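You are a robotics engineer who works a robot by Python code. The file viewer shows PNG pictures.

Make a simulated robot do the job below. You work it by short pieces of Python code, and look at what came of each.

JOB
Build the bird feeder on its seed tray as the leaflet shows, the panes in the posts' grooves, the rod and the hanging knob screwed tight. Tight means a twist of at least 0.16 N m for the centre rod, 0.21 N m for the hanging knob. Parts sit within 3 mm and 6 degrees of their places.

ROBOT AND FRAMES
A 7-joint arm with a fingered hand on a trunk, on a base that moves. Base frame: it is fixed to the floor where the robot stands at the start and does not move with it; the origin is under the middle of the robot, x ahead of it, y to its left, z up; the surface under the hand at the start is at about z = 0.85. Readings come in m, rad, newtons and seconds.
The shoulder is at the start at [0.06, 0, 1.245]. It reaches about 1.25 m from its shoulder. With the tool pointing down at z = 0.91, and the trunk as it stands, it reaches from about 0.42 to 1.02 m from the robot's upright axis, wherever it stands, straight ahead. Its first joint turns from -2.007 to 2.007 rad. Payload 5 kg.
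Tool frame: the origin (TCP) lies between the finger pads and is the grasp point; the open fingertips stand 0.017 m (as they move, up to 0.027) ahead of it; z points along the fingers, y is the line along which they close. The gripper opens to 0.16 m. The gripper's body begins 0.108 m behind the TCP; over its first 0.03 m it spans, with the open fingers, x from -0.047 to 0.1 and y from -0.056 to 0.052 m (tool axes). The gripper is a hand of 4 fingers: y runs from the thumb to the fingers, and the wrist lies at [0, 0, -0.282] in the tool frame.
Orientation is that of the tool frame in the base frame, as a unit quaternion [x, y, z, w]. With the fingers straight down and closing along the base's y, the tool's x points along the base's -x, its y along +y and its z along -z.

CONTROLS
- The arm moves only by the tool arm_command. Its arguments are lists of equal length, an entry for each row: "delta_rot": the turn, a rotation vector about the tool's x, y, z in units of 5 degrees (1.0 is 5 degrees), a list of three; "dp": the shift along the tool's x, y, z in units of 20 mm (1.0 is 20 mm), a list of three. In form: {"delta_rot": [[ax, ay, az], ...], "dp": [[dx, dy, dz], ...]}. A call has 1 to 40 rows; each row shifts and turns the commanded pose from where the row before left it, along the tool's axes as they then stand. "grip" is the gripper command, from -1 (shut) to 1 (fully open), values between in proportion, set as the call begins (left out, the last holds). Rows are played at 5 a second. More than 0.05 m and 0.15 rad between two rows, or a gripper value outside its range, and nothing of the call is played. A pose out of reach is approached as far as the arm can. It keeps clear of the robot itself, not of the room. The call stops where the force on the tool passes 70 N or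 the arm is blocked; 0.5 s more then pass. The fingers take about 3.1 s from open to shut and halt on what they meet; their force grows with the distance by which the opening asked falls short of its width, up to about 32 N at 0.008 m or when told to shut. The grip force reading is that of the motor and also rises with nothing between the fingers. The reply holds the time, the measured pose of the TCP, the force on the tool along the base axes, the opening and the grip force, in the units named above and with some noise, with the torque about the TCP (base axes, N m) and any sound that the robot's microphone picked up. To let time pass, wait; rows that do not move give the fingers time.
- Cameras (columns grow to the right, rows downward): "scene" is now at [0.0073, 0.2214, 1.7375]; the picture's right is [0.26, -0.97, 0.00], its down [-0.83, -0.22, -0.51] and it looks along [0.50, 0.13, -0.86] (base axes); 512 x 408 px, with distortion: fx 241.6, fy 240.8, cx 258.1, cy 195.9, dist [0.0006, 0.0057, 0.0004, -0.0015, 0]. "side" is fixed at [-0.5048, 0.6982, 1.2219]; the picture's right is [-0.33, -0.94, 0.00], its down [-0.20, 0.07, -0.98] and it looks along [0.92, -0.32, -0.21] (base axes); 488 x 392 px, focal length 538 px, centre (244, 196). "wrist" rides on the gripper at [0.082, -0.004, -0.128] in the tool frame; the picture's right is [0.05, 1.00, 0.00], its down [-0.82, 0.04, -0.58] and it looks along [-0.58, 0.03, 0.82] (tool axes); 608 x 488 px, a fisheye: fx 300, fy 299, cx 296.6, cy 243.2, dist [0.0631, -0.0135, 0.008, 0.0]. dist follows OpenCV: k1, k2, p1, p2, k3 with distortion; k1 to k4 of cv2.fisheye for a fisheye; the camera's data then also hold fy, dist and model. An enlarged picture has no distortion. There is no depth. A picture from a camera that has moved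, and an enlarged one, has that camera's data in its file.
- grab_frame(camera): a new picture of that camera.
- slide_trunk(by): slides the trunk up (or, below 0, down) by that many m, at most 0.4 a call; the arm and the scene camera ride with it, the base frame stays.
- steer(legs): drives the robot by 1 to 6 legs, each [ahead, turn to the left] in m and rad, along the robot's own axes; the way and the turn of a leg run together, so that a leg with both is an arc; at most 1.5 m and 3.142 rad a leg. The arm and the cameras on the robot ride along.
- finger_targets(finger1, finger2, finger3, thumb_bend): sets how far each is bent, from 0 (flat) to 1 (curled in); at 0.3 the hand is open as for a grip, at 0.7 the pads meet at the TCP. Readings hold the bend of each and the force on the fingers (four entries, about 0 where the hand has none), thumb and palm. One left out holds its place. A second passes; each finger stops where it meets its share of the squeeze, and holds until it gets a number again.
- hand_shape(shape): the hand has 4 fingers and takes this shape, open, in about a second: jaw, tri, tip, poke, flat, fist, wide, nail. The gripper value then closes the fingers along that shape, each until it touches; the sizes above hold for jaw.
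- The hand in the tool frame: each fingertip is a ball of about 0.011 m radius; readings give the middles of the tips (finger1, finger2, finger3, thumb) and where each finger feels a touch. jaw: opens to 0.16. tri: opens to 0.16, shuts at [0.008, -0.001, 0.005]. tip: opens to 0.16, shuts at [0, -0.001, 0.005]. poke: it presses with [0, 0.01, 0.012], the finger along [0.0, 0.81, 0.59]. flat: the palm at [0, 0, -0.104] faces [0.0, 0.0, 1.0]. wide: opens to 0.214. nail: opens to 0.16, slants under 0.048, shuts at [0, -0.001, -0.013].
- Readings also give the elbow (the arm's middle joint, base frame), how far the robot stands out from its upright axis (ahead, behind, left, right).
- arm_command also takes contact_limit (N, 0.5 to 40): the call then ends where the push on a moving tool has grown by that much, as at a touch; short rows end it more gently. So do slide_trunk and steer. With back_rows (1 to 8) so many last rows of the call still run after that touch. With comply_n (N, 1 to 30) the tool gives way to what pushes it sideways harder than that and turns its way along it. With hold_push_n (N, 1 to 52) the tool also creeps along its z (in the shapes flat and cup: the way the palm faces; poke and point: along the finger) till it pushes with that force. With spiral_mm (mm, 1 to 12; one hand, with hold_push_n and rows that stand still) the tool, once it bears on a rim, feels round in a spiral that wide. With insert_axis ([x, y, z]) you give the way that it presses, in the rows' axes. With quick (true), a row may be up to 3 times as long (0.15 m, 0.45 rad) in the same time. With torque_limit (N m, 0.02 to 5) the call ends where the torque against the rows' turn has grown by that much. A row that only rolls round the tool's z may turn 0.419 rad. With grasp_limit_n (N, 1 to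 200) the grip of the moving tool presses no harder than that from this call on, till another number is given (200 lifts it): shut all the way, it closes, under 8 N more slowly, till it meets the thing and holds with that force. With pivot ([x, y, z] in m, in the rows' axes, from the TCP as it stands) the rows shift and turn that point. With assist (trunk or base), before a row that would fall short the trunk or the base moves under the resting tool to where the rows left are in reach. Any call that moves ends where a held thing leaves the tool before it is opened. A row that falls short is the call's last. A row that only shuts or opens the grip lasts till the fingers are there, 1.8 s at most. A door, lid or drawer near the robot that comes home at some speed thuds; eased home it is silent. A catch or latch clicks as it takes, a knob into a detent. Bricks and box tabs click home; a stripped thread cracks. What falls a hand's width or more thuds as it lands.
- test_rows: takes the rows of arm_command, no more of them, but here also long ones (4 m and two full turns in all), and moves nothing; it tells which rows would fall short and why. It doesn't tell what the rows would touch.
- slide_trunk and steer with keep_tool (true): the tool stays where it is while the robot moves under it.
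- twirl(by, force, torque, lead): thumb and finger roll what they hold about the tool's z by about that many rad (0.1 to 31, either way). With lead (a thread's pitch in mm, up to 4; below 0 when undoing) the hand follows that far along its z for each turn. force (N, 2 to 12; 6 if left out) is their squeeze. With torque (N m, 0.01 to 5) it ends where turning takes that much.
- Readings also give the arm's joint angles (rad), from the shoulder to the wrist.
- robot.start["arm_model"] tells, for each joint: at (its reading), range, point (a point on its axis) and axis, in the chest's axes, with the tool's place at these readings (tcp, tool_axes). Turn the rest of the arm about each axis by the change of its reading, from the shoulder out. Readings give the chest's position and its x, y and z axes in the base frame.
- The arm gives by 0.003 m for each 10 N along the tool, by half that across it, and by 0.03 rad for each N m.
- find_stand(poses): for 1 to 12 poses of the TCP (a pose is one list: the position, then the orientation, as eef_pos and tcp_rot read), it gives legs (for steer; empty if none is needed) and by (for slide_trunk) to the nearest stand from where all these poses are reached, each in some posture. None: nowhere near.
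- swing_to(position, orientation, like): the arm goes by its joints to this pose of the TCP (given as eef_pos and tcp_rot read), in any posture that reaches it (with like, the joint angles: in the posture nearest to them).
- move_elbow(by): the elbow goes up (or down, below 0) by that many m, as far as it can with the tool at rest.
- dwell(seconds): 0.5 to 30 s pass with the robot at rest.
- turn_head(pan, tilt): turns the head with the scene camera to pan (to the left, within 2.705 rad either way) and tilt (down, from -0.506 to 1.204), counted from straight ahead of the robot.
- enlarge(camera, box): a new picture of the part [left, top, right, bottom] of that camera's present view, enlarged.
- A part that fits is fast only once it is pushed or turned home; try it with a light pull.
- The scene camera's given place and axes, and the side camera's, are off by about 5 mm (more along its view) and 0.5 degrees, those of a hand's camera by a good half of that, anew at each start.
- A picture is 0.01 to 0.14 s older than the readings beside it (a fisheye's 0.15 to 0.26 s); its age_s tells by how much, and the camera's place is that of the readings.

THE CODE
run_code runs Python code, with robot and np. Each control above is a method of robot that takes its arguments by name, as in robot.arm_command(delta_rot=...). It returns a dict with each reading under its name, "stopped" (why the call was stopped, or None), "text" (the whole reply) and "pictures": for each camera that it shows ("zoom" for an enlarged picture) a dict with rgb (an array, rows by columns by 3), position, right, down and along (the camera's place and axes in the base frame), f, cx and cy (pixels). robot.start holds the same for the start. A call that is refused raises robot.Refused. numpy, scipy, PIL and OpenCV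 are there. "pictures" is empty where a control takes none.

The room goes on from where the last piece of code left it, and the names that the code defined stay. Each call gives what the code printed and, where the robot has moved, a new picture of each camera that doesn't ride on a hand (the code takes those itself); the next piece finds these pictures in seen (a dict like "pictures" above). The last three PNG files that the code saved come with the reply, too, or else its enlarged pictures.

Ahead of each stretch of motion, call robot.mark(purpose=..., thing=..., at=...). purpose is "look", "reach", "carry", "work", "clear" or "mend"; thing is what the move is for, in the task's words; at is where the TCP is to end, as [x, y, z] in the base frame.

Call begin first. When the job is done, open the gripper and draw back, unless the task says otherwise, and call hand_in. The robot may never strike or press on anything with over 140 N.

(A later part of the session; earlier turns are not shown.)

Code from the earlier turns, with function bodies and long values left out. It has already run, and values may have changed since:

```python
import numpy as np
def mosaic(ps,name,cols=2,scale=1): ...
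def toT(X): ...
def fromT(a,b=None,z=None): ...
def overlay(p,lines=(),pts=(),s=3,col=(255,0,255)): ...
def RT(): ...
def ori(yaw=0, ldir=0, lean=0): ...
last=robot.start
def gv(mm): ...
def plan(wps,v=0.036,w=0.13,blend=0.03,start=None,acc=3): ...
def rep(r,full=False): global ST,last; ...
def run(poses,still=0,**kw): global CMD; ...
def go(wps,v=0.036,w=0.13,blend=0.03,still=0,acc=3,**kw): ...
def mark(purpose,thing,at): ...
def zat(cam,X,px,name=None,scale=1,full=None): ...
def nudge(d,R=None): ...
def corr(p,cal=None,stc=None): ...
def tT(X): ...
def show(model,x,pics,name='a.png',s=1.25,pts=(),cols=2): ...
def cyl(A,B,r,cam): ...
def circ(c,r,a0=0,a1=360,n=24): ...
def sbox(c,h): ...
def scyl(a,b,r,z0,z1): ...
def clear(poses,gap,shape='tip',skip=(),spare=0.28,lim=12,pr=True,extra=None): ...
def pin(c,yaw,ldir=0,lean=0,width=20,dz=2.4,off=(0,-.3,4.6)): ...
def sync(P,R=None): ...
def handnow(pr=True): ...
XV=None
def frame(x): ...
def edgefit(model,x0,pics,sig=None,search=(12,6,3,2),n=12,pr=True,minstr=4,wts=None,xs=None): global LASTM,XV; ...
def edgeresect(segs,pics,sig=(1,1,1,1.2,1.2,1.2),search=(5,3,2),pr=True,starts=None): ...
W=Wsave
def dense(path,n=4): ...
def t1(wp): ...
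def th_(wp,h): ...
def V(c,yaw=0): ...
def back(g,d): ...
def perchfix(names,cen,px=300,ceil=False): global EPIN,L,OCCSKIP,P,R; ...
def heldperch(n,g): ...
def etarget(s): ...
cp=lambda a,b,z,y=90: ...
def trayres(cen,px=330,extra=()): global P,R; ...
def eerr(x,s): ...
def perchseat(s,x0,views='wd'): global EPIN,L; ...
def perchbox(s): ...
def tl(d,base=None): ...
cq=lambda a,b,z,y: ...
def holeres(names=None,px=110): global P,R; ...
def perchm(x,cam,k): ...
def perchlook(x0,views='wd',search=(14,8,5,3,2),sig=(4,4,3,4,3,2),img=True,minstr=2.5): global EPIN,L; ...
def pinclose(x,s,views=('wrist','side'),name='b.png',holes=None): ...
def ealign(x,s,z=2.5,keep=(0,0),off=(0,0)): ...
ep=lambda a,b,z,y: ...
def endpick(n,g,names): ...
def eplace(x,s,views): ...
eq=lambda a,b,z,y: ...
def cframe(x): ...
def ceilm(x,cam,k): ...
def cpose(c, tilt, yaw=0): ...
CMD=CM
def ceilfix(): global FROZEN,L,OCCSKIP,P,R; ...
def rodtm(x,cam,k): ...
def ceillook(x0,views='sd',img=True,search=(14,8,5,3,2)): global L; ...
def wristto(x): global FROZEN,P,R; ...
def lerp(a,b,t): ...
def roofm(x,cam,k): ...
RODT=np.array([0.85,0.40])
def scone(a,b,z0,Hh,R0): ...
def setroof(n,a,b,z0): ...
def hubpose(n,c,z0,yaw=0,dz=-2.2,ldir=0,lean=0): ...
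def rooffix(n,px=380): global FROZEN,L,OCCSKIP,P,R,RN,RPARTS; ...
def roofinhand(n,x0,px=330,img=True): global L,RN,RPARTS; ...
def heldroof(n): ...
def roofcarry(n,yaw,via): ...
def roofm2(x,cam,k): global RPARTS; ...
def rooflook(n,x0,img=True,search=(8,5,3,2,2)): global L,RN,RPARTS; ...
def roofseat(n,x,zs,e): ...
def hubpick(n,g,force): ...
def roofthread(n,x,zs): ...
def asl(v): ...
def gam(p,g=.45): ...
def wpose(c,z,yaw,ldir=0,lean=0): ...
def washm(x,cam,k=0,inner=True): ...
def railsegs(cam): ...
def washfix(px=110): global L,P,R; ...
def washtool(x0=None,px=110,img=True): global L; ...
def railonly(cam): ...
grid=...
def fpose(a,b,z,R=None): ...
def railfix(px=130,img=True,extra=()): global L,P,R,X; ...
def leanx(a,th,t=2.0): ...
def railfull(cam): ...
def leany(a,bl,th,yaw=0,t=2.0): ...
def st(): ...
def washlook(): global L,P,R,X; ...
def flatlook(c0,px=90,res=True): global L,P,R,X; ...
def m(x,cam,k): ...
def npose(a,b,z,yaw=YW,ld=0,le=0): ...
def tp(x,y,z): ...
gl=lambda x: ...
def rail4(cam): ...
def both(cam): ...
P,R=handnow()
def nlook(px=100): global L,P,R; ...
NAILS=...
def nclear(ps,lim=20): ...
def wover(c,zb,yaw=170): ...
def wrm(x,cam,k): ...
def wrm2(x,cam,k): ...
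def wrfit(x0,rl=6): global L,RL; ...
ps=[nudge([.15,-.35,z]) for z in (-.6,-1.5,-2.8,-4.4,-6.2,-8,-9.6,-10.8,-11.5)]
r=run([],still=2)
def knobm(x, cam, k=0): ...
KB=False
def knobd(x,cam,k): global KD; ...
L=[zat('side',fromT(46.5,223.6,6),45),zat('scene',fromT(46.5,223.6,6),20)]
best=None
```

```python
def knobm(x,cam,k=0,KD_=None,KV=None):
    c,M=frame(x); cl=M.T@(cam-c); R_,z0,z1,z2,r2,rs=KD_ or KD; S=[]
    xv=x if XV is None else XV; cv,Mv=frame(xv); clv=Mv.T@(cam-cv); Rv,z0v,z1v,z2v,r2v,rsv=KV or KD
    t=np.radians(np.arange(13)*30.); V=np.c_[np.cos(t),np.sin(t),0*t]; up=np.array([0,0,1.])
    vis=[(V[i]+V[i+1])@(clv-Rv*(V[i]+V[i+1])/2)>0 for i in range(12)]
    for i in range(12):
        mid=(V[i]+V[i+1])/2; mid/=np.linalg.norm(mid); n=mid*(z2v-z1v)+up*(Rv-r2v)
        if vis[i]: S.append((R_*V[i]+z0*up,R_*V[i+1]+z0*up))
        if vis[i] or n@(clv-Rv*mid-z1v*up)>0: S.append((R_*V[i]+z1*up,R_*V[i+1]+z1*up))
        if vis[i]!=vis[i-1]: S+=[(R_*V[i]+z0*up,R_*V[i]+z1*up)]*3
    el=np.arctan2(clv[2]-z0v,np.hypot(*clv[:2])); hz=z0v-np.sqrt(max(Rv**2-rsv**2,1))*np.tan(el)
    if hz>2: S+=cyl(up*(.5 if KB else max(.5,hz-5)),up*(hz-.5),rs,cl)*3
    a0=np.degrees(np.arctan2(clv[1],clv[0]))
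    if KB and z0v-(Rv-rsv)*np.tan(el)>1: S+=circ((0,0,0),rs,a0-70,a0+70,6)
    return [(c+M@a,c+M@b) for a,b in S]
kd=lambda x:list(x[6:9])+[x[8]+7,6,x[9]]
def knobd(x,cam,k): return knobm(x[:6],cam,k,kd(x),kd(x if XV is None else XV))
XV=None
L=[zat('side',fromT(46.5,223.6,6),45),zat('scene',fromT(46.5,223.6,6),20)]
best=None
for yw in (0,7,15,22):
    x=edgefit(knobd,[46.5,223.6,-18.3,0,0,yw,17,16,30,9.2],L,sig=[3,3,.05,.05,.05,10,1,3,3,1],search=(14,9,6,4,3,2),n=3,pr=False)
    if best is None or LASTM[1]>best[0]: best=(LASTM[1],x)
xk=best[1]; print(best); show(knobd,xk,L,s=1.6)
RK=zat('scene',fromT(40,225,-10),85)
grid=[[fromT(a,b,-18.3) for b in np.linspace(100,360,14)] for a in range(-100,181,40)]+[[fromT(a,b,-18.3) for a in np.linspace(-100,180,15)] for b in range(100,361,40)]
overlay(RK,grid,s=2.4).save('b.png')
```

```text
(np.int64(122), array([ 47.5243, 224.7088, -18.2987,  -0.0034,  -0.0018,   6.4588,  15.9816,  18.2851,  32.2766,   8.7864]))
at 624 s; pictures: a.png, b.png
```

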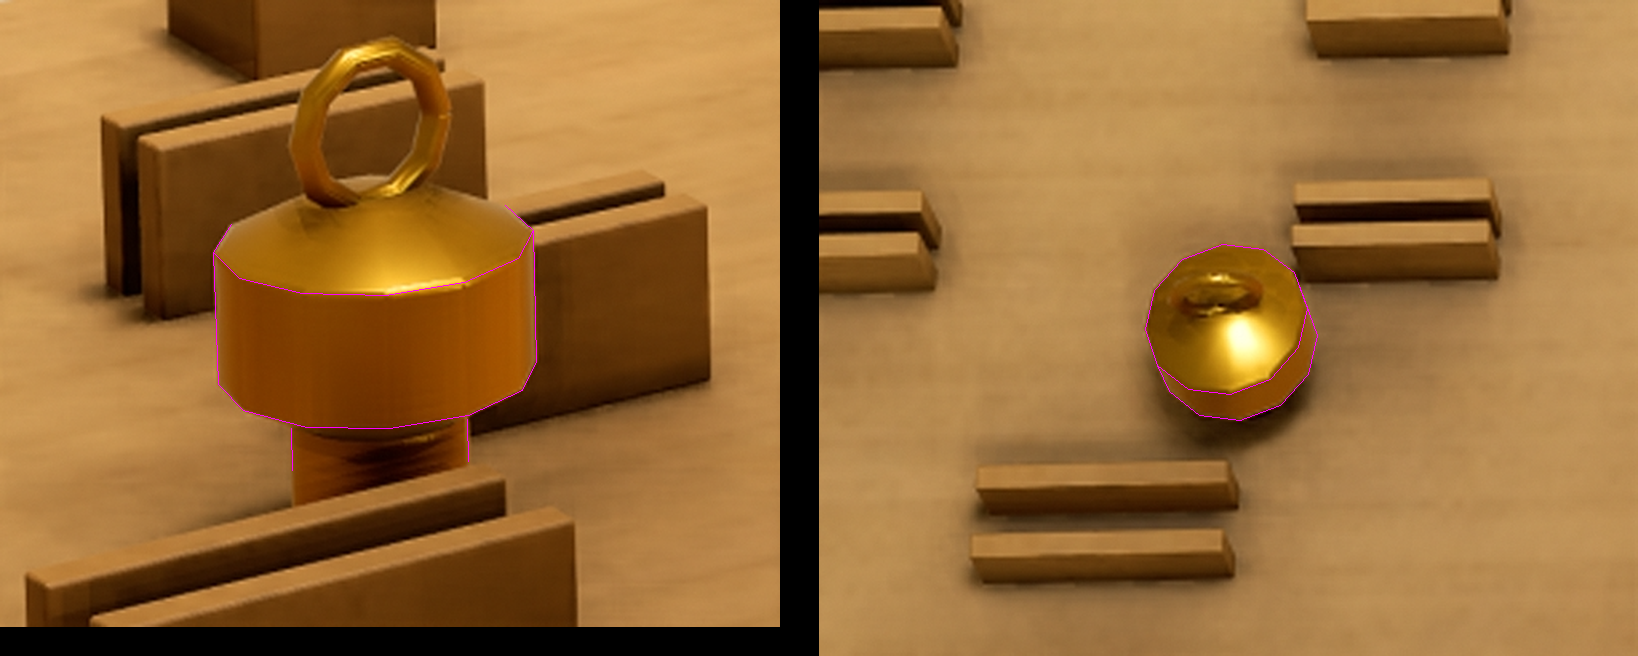

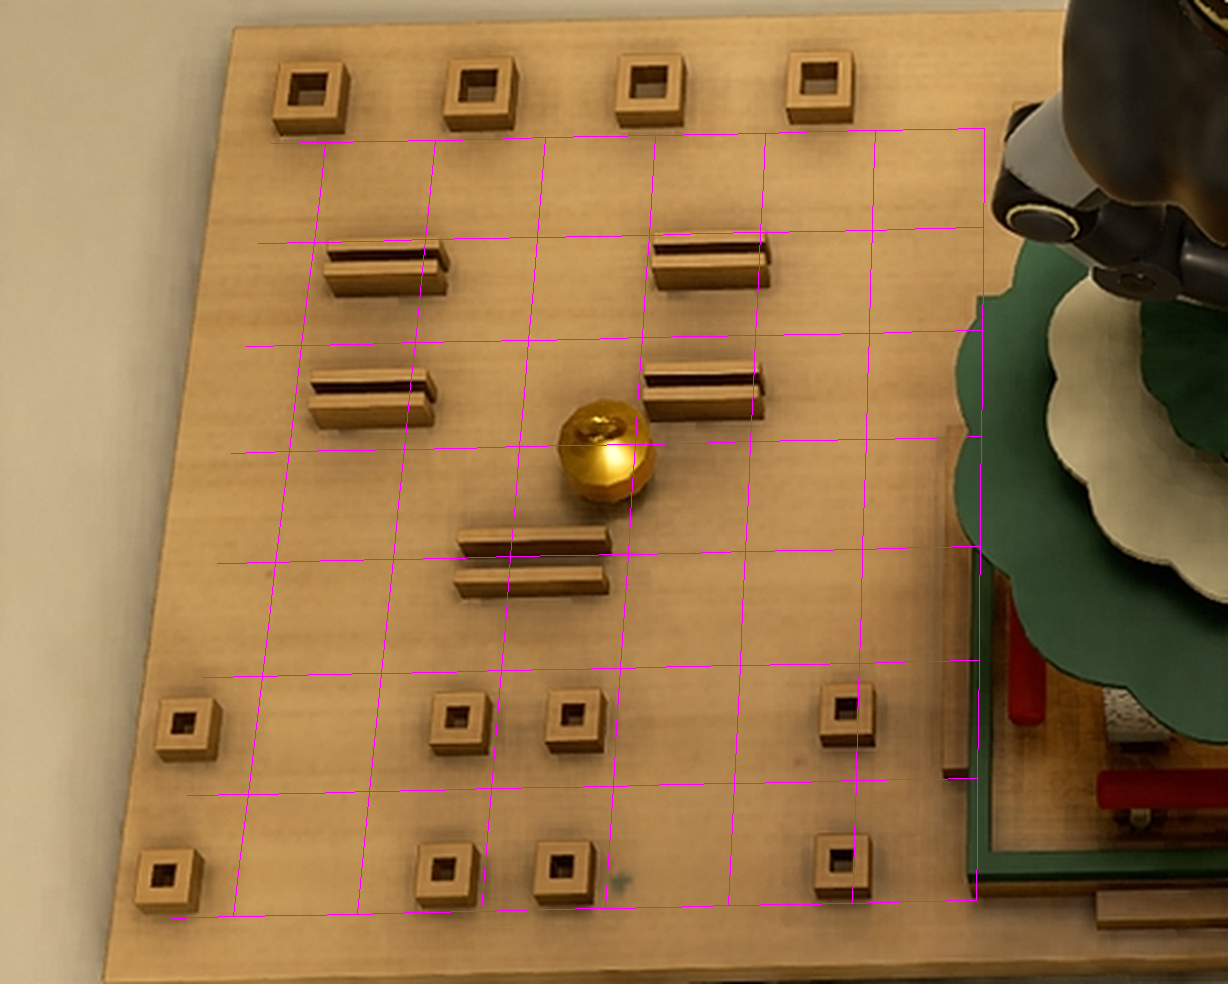

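```python
KD=[16.0,18.3,32.3,39.3,6,8.8]; KX=np.array([47.5,224.7,-18.3,0,0,6.5])
W['slotA']=sbox((74,196.5,-9),(7,21,9.5)); W['slotB']=sbox((14.5,252,-10),(10,26,8.5)); W['slotC']=sbox((74,311,-9),(7,21,9.5)); W['slotD']=sbox((124,196.5,-9),(7,21,9.5)); W['slotE']=sbox((124,311,-9),(7,21,9.5))
for i,(a,b) in enumerate([(-40,143),(-40,232),(-40,270),(-90,143),(-90,232),(-90,270)]): W['hold%d'%i]=sbox((a,b,-11),(10,10,8))
W['knob']=scyl(47.5,224.7,16,-18.3,16); W['ring']=scyl(47.5,224.7,9.5,16,39)
def kpose(c,zb,yaw,dz=0): return pin([c[0],c[1],zb+25.3+dz],yaw,0,0,width=30,dz=0.0,off=(0,-1.0,5.0))
g=kpose(KX,-18.3,141.5); hov=(g[0]+[0,0,.050],g[1])
mark('clear','washer',nudge([0,0,36])[0])
r=run([],still=2,grip=gv(24))
Ls=zat('side',fromT(1,0,226),24)
wp=[nudge([0,0,38]),(fromT(20,140,262),ori(158)),(fromT(48,232,190),ori(146)),hov]
path=plan(wp,v=0.036,w=.12,blend=.03); o=clear(dense(path)[6:],24,lim=25,extra=NAILS); t=t1(path+[g]); print(len(path),t)
o=clear([hov],160,lim=25); o=clear([g],44,lim=25)
overlay(gam(Ls,.6),s=1.8).save('a.png')
```

```text
t 625.8 T [  1.5  -0.9 218.7] yaw 169.90 ldir 13 lean 0.26 | err mm [-1.7  1.8 -0.7] F [ 1.1 -0.8  0.2] M [ 0.01 -0.03  0.  ] gap 23.1 gf 0.1 
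   > mean force: [-0.19, -0.15, 0.01]
   > joints allow a turn about the tool's z of: [5.236, -1.745]
clear: [('f1', 'big', -1.8, 39), ('f2', 'rod', 6.8, 3), ('th', 'ring', 10.9, 49), ('th', 'rod', 11.4, 0), ('f2', 'ring', 11.7, 49), ('f2', 'smallhub', 13.4, 0), ('th', 'smallhub', 13.8, 0), ('f1', 'rod', 15.5, 13), ('held', 'rod', 15.6, 0), ('held', 'ring', 23.6, 49)]
14 every row is in reach
clear: all > 25
clear: [('th', 'knob', 5.0, 0), ('f2', 'knob', 7.0, 0), ('f1', 'rimL', 7.0, 0), ('f3', 'hold0', 7.8, 0), ('f1', 'perchL', 11.8, 0), ('th', 'ring', 12.8, 0), ('th', 'board', 13.5, 0), ('f2', 'board', 14.0, 0), ('f2', 'ring', 15.3, 0), ('f1', 'board', 15.5, 0)]
at 626 s; pictures: scene, side, a.png
```

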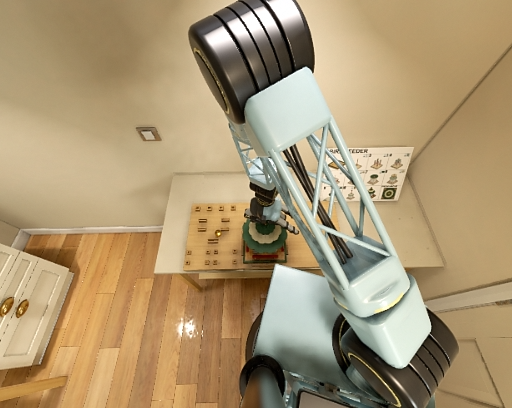

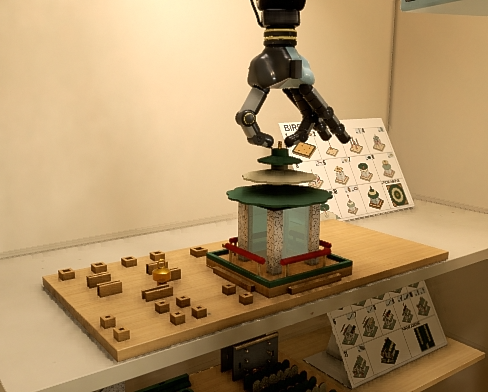

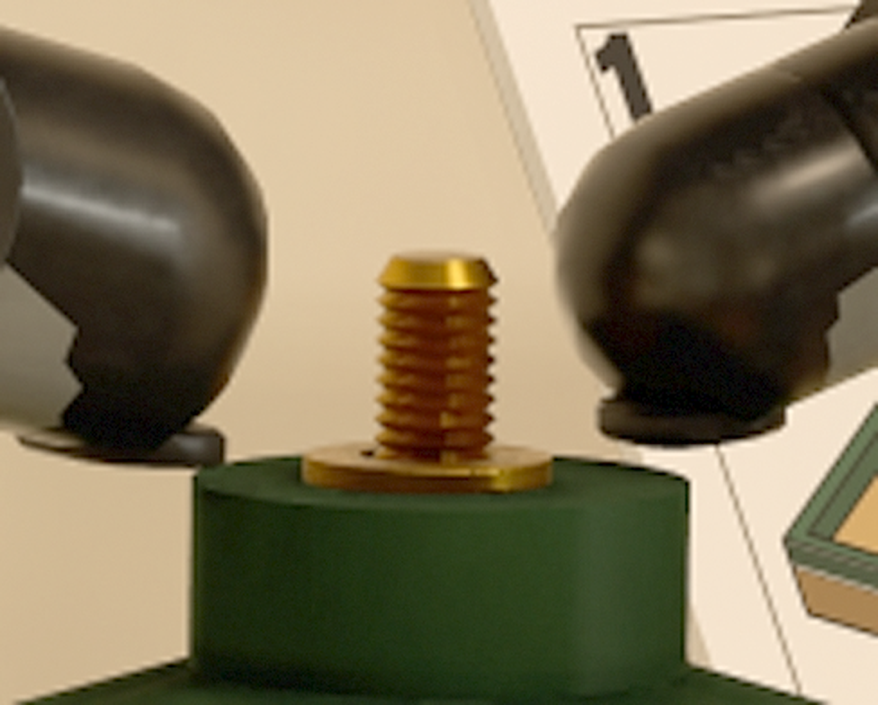

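```python
wp=[nudge([0,0,42]),(fromT(20,150,268),ori(158)),(fromT(58,256,200),ori(146)),(fromT(55,250,105),ori(142)),hov]
path=plan(wp,v=0.036,w=.12,blend=.03); o=clear(dense(path)[6:],24,lim=25,extra=NAILS); t=t1(path+[g]); print(len(path),t)
if t.startswith('every') and o[0][1][0]>5:
    mark('reach','hanging knob',g[0])
    r=run(path)
    r=rep(robot.hand_shape(shape='tip'))
    KB=True
    def knobfix(px=200,x=None):
        global L,P,R
        x=KX if x is None else x
        L=[zat('wrist',tT(np.array(x[:3])+[0,0,22]),px)]
        edgeresect(lambda cam:knobseg(x,cam),L,sig=(2,2,1.2,.5,.5,.5),search=(14,9,5,3,2),starts=[(0,0,0),(1.5,0,0),(-1.5,0,0),(0,1.5,0),(0,-1.5,0)]); P,R=handnow()
        overlay(L[0],[tT(np.array(s)) for s in knobseg(x,toT(corr(L[0])['position']))],s=1.5).save('a.png')
    def knobseg(x,cam):
        global XV
        v=XV; XV=None; S=knobm(np.array(x,float),cam); XV=v; return S
    knobfix(130)
```

```text
clear: [('f2', 'rod', 9.8, 3), ('th', 'rod', 10.0, 0), ('th', 'ring', 10.9, 57), ('f2', 'ring', 11.7, 57), ('th', 'smallhub', 12.9, 0), ('f2', 'smallhub', 13.4, 0), ('held', 'rod', 15.2, 0), ('f1', 'big', 18.6, 47), ('f1', 'rod', 20.3, 14), ('held', 'ring', 23.6, 57)]
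16 every row is in reach
t 629.5 T [ 47.9 225.1  62.2] yaw 141.21 ldir -180 lean 0.00 | err mm [1.  1.2 0.2] F [-0.8  0.9  0.4] M [ 0.02 -0.01  0.01] gap 23.3 gf 0.0 
   > joints allow a turn about the tool's z of: [4.189, -2.618]
t 630.4 T [ 47.9 225.1  62.3] yaw 141.21 ldir -180 lean 0.00 | err mm [1.  1.2 0.3] F [-0.1 -0.5 -0.1] M [-0.   -0.01 -0.01] gap 159.9 gf 0.1 
fit [ 0.64  0.45 -0.1   0.06  0.14 -0.04] sd [0.05 0.04 0.12 0.49 0.49 0.5 ] n [280] med px 0.09 inl 252
  true hand [ 48.3  226.03  60.99] yaw 141.37 ldir -136 lean 0.07 | cam-read [ 47.66 225.58  61.08] | cmd [ 46.88 223.92  62.  ] yaw 141.50 ldir -180 lean 0.00
at 630 s; pictures: scene, side, a.png
```

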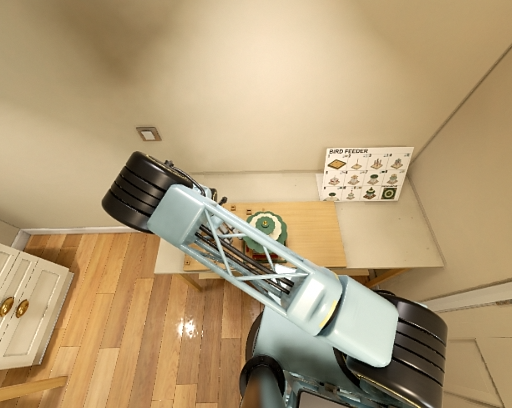

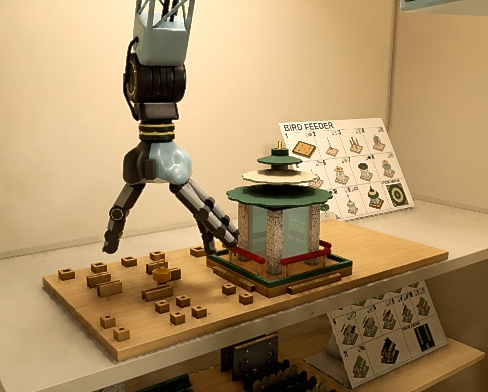

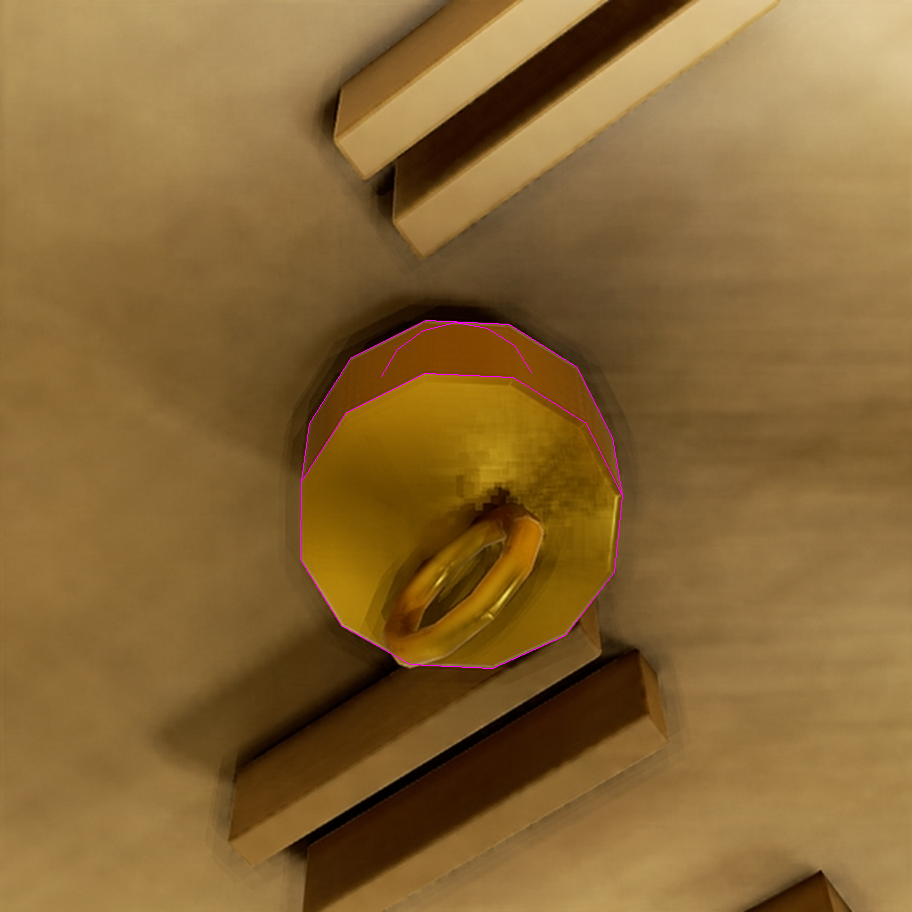

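```python
sync(P)
g=pin([KX[0],KX[1],7.0],141.5,0,0,width=30,dz=0.0,off=(0,-0.8,5.0)); b0=tuple(CMD); ps=[]
for t,u in ((.02,.2),(.06,.5),(.12,.8),(.19,1),(.27,1),(.35,1),(.43,1),(.52,1),(.61,1),(.7,1),(.79,1),(.87,1),(.94,1),(.98,1),(1,1)):
    q=lerp(b0,g,t); q[0][:2]=lerp(b0,g,u)[0][:2]; ps.append(q)
r=run(ps,grip=gv(44),contact_limit=3.5)
r=run([],still=2); knobfix(150)
kc=R.T@(fromT(KX[0],KX[1],7)-P)*1000; print('head middle in tool',kc.round(2),last['finger forces'],np.array(last['fingertips'])[[1,3]]*1000)
```

```text
t 633.9 T [ 45.9 224.7  11.8] yaw 141.21 ldir -180 lean 0.00 | err mm [-1.1  0.6 -0.2] F [0.9 0.  0. ] M [-0.01  0.   -0.01] gap 44.0 gf 0.1 
   > joints allow a turn about the tool's z of: [4.189, -2.618]
t 634.4 T [ 45.8 224.7  12. ] yaw 141.21 ldir -180 lean 0.00 | err mm [-1.2  0.6  0. ] F [ 0.  -0.6 -0.1] M [0.03 0.04 0.02] gap 44.0 gf 0.0 
   > mean force: [-0.15, 0.09, -0.44]
   > joints allow a turn about the tool's z of: [4.189, -2.618]
fit [ 2.04 -0.7   0.3   0.13  0.09 -0.03] sd [0.04 0.03 0.08 0.49 0.48 0.5 ] n [305] med px 0.11 inl 264
  true hand [ 46.82 224.34  11.76] yaw 141.40 ldir -106 lean 0.11 | cam-read [ 44.79 225.04  11.46] | cmd [ 47.   224.07  12.  ] yaw 141.50 ldir -180 lean 0.00
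head middle in tool [ 0.31 -0.69  4.76] [0.0, 0.0, 0.0, 0.1, 0.1, 0.0] [[ -0.4  32.    6. ]
 [ -0.1 -35.5   3.3]]
at 634 s; pictures: scene, side, a.png
```

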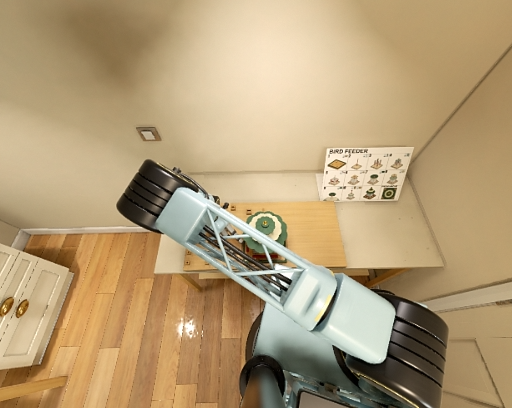

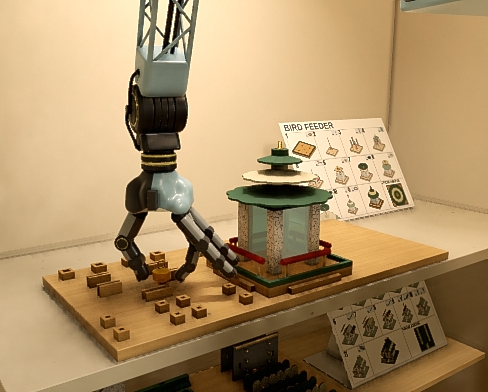

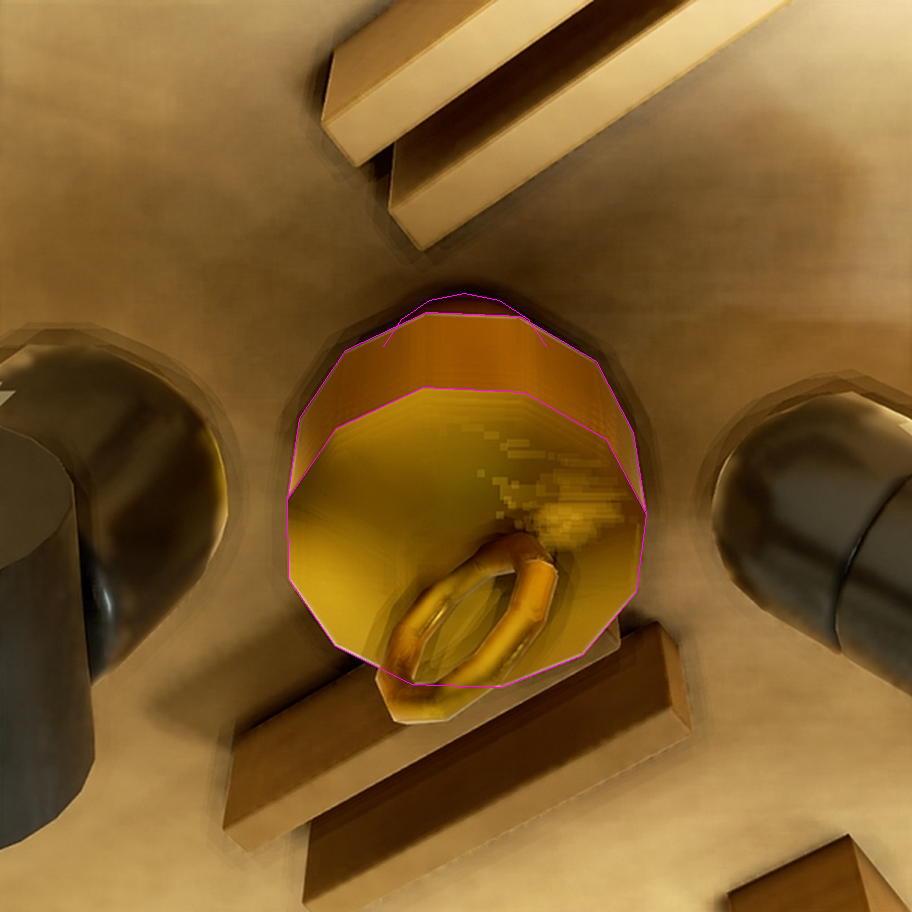

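```python
r=run([],still=5,grip=-1,grasp_limit_n=22); print(r['finger forces'])
sync(P)
def knobinhand(x0,px=170,img=True):
    global L,KT,KM
    Pc,Rc=handnow(False); L=[zat('wrist',tT(np.array(x0[:3])+[0,0,22]),px)]; best=None
    for s in ((0,0),(1.5,0),(-1.5,0),(0,1.5),(0,-1.5)):
        x=edgefit(knobm,x0,L,sig=[4,4,4,3,3,5],search=(16,10,6,4,3,2),n=3,pr=False,xs=np.array(x0,float)+np.r_[s,0,0,0,0])
        if best is None or LASTM[1]>best[0]: best=(LASTM[1],x)
    x=edgefit(knobm,x0,L,sig=[4,4,4,3,3,5],search=(3,2),n=3,xs=best[1]); c,M=frame(x)
    KM=Rc.T@RT()@M; KT=Rc.T@(tT(c)-Pc)*1000
    print('  stem foot in tool',KT.round(2),'head mid',(KT+KM[:,2]*25.3).round(2),'axis in tool (deg)',np.degrees(KM[:2,2]).round(2))
    if img: show(knobm,x,L,s=1.4,cols=1)
    return x
if r['gripper_force']>15:
    mark('carry','hanging knob',fromT(0,0,262))
    r=go([nudge([2,4,30])],v=.02,still=4,acc=2)
    xk=knobinhand([KX[0]+2,KX[1]+4,11.7,0,0,6.5])
```

```text
t 636.6 T [ 45.8 224.7  11.7] yaw 141.21 ldir -180 lean 0.00 | err mm [-1.2  0.6 -0.3] F [-0.2 -0.4  0.6] M [-0.    0.03 -0.01] gap 28.2 gf 21.9 
   > mean force: [0.18, -0.02, -0.08]
   > touch: [-, [0.0001, 0.0149, 0.0064], -, [-0.0002, -0.0161, 0.0028]]
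   > joints allow a turn about the tool's z of: [4.189, -2.618]
[0.1, 19.3, 0.0, 0.0, 19.4, 0.1]
t 638.1 T [ 47.6 226.4  42.6] yaw 141.21 ldir -180 lean 0.00 | err mm [-1.3 -2.   0.9] F [-0.6 -0.5 -0.4] M [-0.06 -0.01  0.02] gap 27.9 gf 22.4 
   > mean force: [-0.03, 0.04, -1.05]
   > touch: [-, [0.0001, 0.0152, 0.0055], -, [-0.0001, -0.0162, 0.0028]]
   > joints allow a turn about the tool's z of: [4.189, -2.618]
fit [ 48.26 229.04  10.69  -0.02   0.4    6.94] sd [0.18 0.13 0.36 0.2  0.21 0.83] n [68] med px 0.27 inl 48
  stem foot in tool [-0.14 -0.44 30.51] head mid [-0.28 -0.59  5.21] axis in tool (deg) [-0.32 -0.33]
at 638 s; pictures: scene, side, a.png
```

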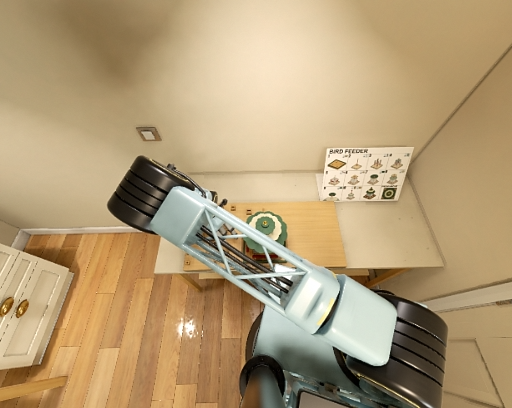

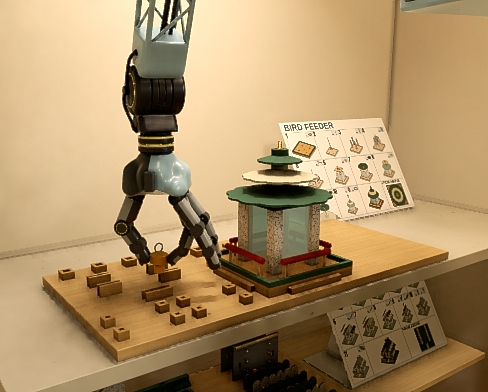

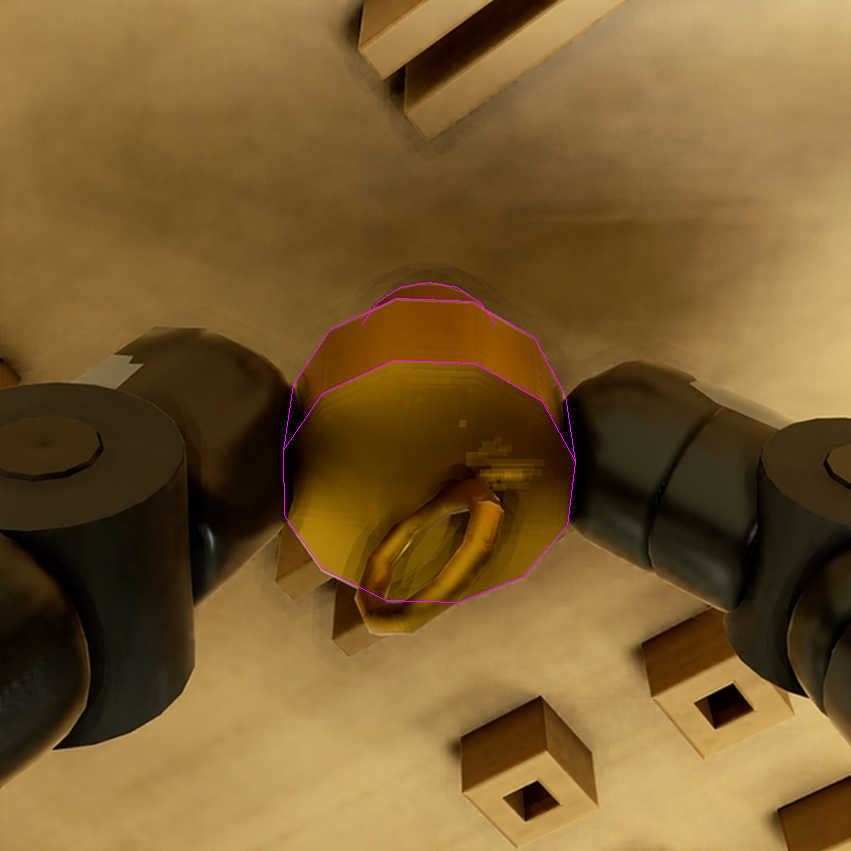

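```python
W.pop('knob',None); W.pop('ring',None)
def kover(c,zb,yaw):
    R=ori(yaw); return fromT(c[0],c[1],zb)-R@KT/1000,R
HK=np.array([[0,0,z,r] for z,r in ((22,9),(10,16),(0,16),(-15,10))],float)
wp=[kover((56,244),80,150),kover((50,232),190,195),kover((14,70),262,245),kover(RODT+[0,5],250,255),kover(RODT,238,255)]
path=plan(wp,v=0.032,w=.12,blend=.03); o=clear(dense(path)[2:],30,lim=25,extra=HK,spare=.28); t=t1(path); print(len(path),t)
if t.startswith('every') and o[0][1][0]>3:
    r=run(path,still=6); print(r['joint angles'])
    xk=knobinhand([.85,.4,238,0,0,6.5+113.5])
    Ls=zat('side',fromT(1,0,242),40); Lc=zat('scene',fromT(1,0,240),24)
    mosaic([overlay(L[0],[tT(np.array(s)) for s in knobseg(xk,toT(corr(L[0])['position']))],s=1.2),overlay(gam(Ls,.7),[tT(np.array(s)) for s in knobseg(xk,toT(corr(Ls)['position']))],s=1.6),gam(Lc,.7)],'a.png')
```

```text
clear: [('held', 'rod', 5.5, 81), ('f1', 'big', 8.4, 11), ('held', 'smallhub', 19.9, 81)]
21 every row is in reach
t 644.0 T [ -1.5  -0.9 270.5] yaw -105.07 ldir 48 lean 0.36 | err mm [-2.8 -1.3  2. ] F [ 0.3  0.5 -1.1] M [-0.02 -0.05  0.03] gap 27.9 gf 22.0 
   > mean force: [-0.22, 0.1, -1.06]
   > touch: [-, [0.0003, 0.015, 0.0065], -, [-0.0004, -0.0161, 0.0038]]
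   > joints allow a turn about the tool's z of: [6.283, -0.175]
[-0.885, 0.648, -0.161, 2.304, -2.691, -0.222, -2.852]
fit [ -1.4   -1.11 240.14   0.32  -0.01 120.18] sd [0.12 0.15 0.25 0.26 0.18 0.71] n [72] med px 0.22 inl 55
  stem foot in tool [ 0.16 -0.65 29.66] head mid [ 0.1  -0.57  4.36] axis in tool (deg) [-0.13  0.18]
at 644 s; pictures: scene, side, a.png
```

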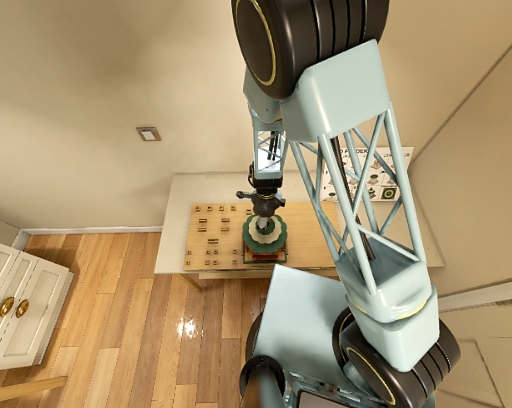

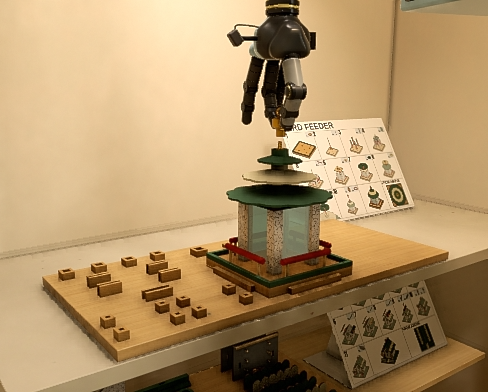

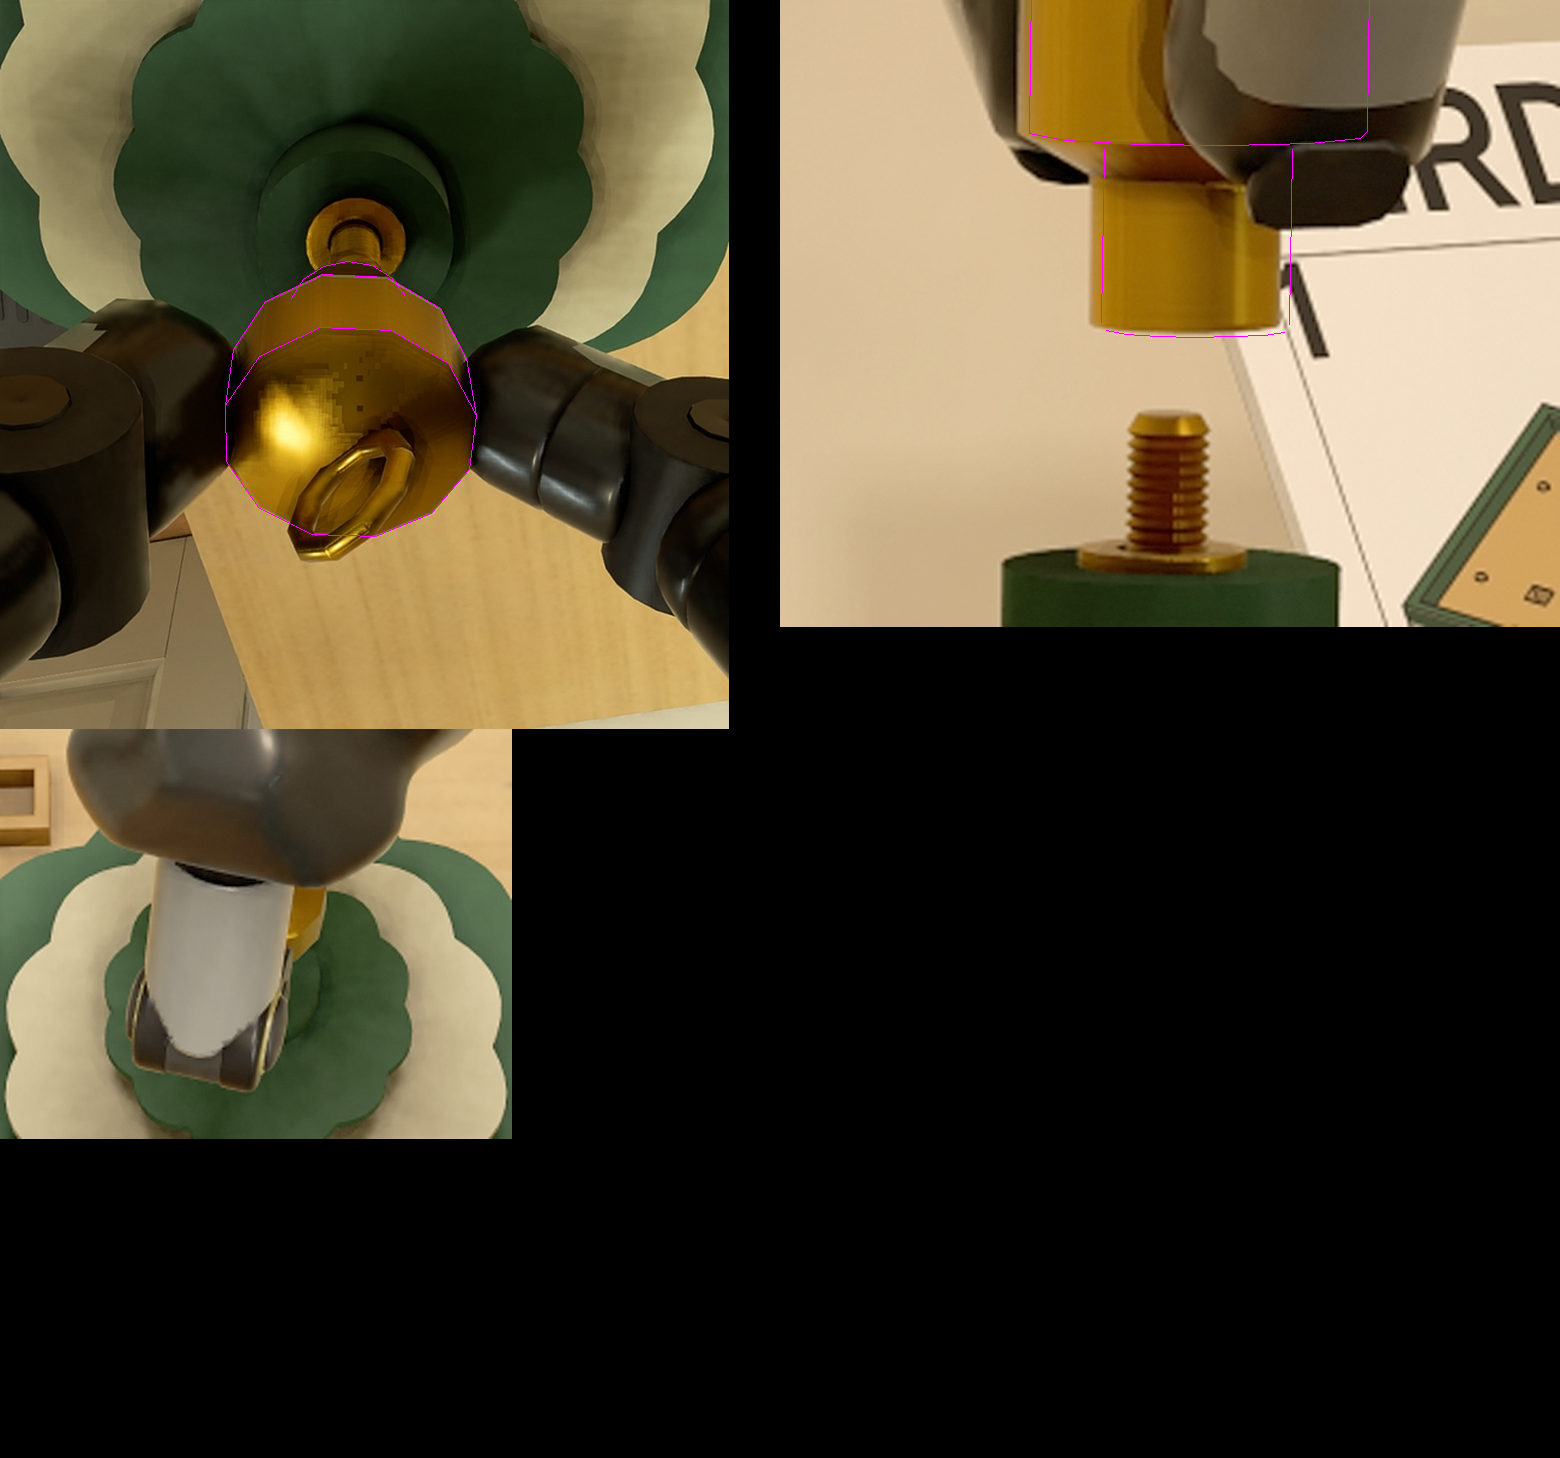

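```python
def krm(x,cam,k):
    global XV
    ro=np.array(x[:3])+(np.array(x[8:11]) if k==0 else 0); w=ro+np.array(x[3:6]); v=cam-w; a0=np.degrees(np.arctan2(v[1],v[0])); up=np.array([0,0,1.])
    h=ro+[-.15,-.4,-14.4]; kx=np.r_[w,x[6],x[7],x[11]]
    if k==0:
        sv_=XV; XV=np.r_[KX0[:3]+KX0[3:6],0,0,KX0[11]]; S=knobm(kx,KCAM); XV=sv_
        S+=circ(h,16,a0-70,a0+70,10)+circ(h-11.9*up,16,a0-60,a0+60,8)
        if KRV: S+=cyl(ro-12*up,ro-(12-KRV)*up,3.9,cam)*3
    else:
        c,M=frame(kx); S=cyl(w+M[:,2]*.5,w+M[:,2]*8.5,8.85,cam)*3+circ(w,8.85,a0-60,a0+60,6)
        if KX0[5]>1.5:
            n=np.array([-v[1],v[0],0]); n/=np.linalg.norm(n)
            S+=circ(ro,2.8,a0+130,a0+230,3)+[(ro+s*2.95*n-.4*up,ro+s*3.75*n-1.7*up) for s in (1,-1)]*2
        S+=cyl(h-8*up,h-.5*up,16,cam)*2+circ(h,16,a0+110,a0+140,3)+circ(h,16,a0+220,a0+250,3)
    return S
def krfit(off,yaw,rv=3):
    global L,KX0,KCAM,KRV
    KRV=rv; x0=np.array([.5,.2,232.05,*off,0,0,0,0,0,yaw]); KX0=x0
    L=[zat('wrist',fromT(1,0,240),150),zat('side',fromT(1,0,232),32)]; KCAM=toT(corr(L[0])['position']); best=None; sig=[.4,.4,.3,2,2,2,.3,.3,2,2,1.5,3]
    for s in ((0,0),(1.5,0),(-1.5,0),(0,1.5),(0,-1.5),(1.5,1.5),(-1.5,-1.5)):
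        xs=x0.copy(); xs[8:10]+=s
        x=edgefit(krm,x0,L,sig=sig,search=(16,10,6,4,3),n=3,xs=xs,pr=False)
        if best is None or LASTM[1]>best[0]: best=(LASTM[1],x)
    x=edgefit(krm,x0,L,sig=sig,search=(3,2),n=3,xs=best[1])
    show(krm,x,[gam(p,.7) for p in L],s=1.5); return x
x=krfit([-1,-1,8.4],120)
```

```text
fit [  0.49   0.25 232.05  -1.11  -0.77   8.43   0.01  -0.05  -0.59  -0.47  -0.15 120.31] sd [0.29 0.25 0.05 0.09 0.09 0.05 0.17 0.15 0.3  0.26 0.22 0.62] n [131, 87] med px 0.27 inl 157
at 644 s; pictures: a.png
```

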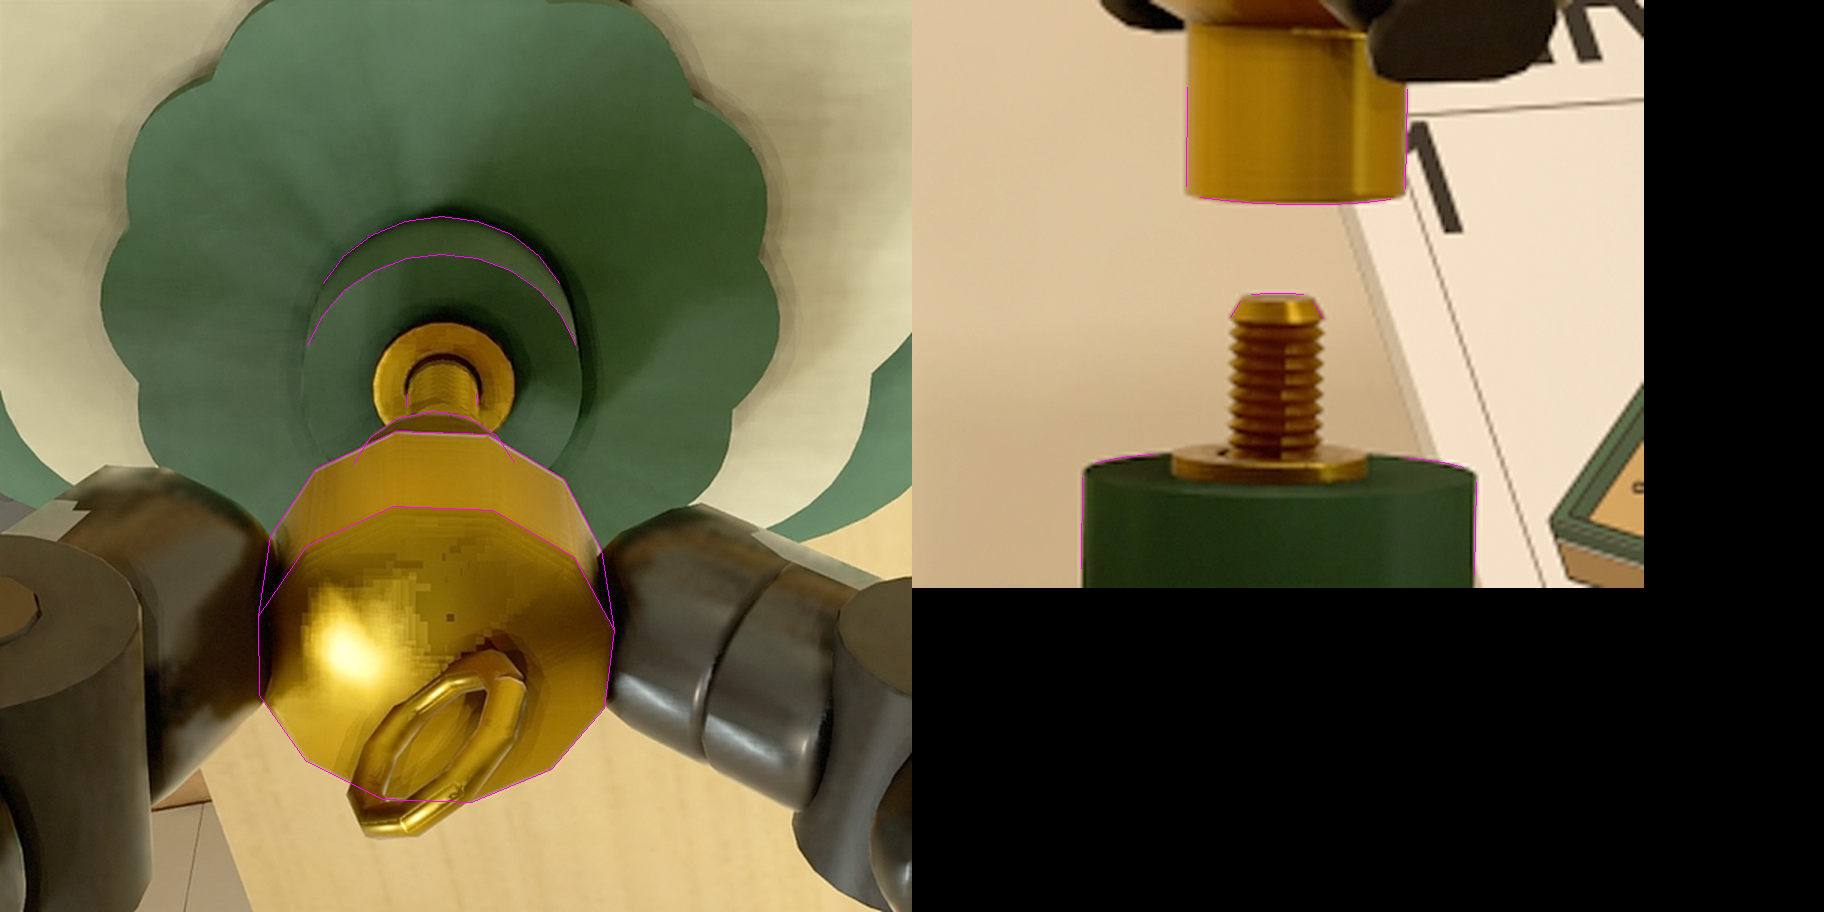

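```python
r=run([nudge([.7,.6,-1.5]),nudge([1.3,1.1,-4]),nudge([1.3,1.1,-5.8]),nudge([1.3,1.1,-6.4])],still=4)
x=krfit([0,0,2],120,rv=0)
```

```text
t 645.6 T [  0.3   0.8 263. ] yaw -105.07 ldir 48 lean 0.36 | err mm [-2.3 -0.7  0.9] F [ 0.3 -0.6 -1.6] M [-0.02  0.02  0.01] gap 27.9 gf 22.1 
   > mean force: [0.01, 0.13, -1.01]
   > touch: [-, [-0.0002, 0.015, 0.0059], -, [-0.0005, -0.0166, 0.0033]]
   > joints allow a turn about the tool's z of: [6.283, -0.175]
fit [  0.44   0.21 232.05   0.98   0.86   1.46   0.3   -0.12  -1.08  -0.13  -0.5  120.16] sd [0.3  0.25 0.05 0.09 0.07 0.04 0.17 0.13 0.3  0.26 0.21 0.61] n [112, 87] med px 0.21 inl 148
at 646 s; pictures: scene, side, a.png
```

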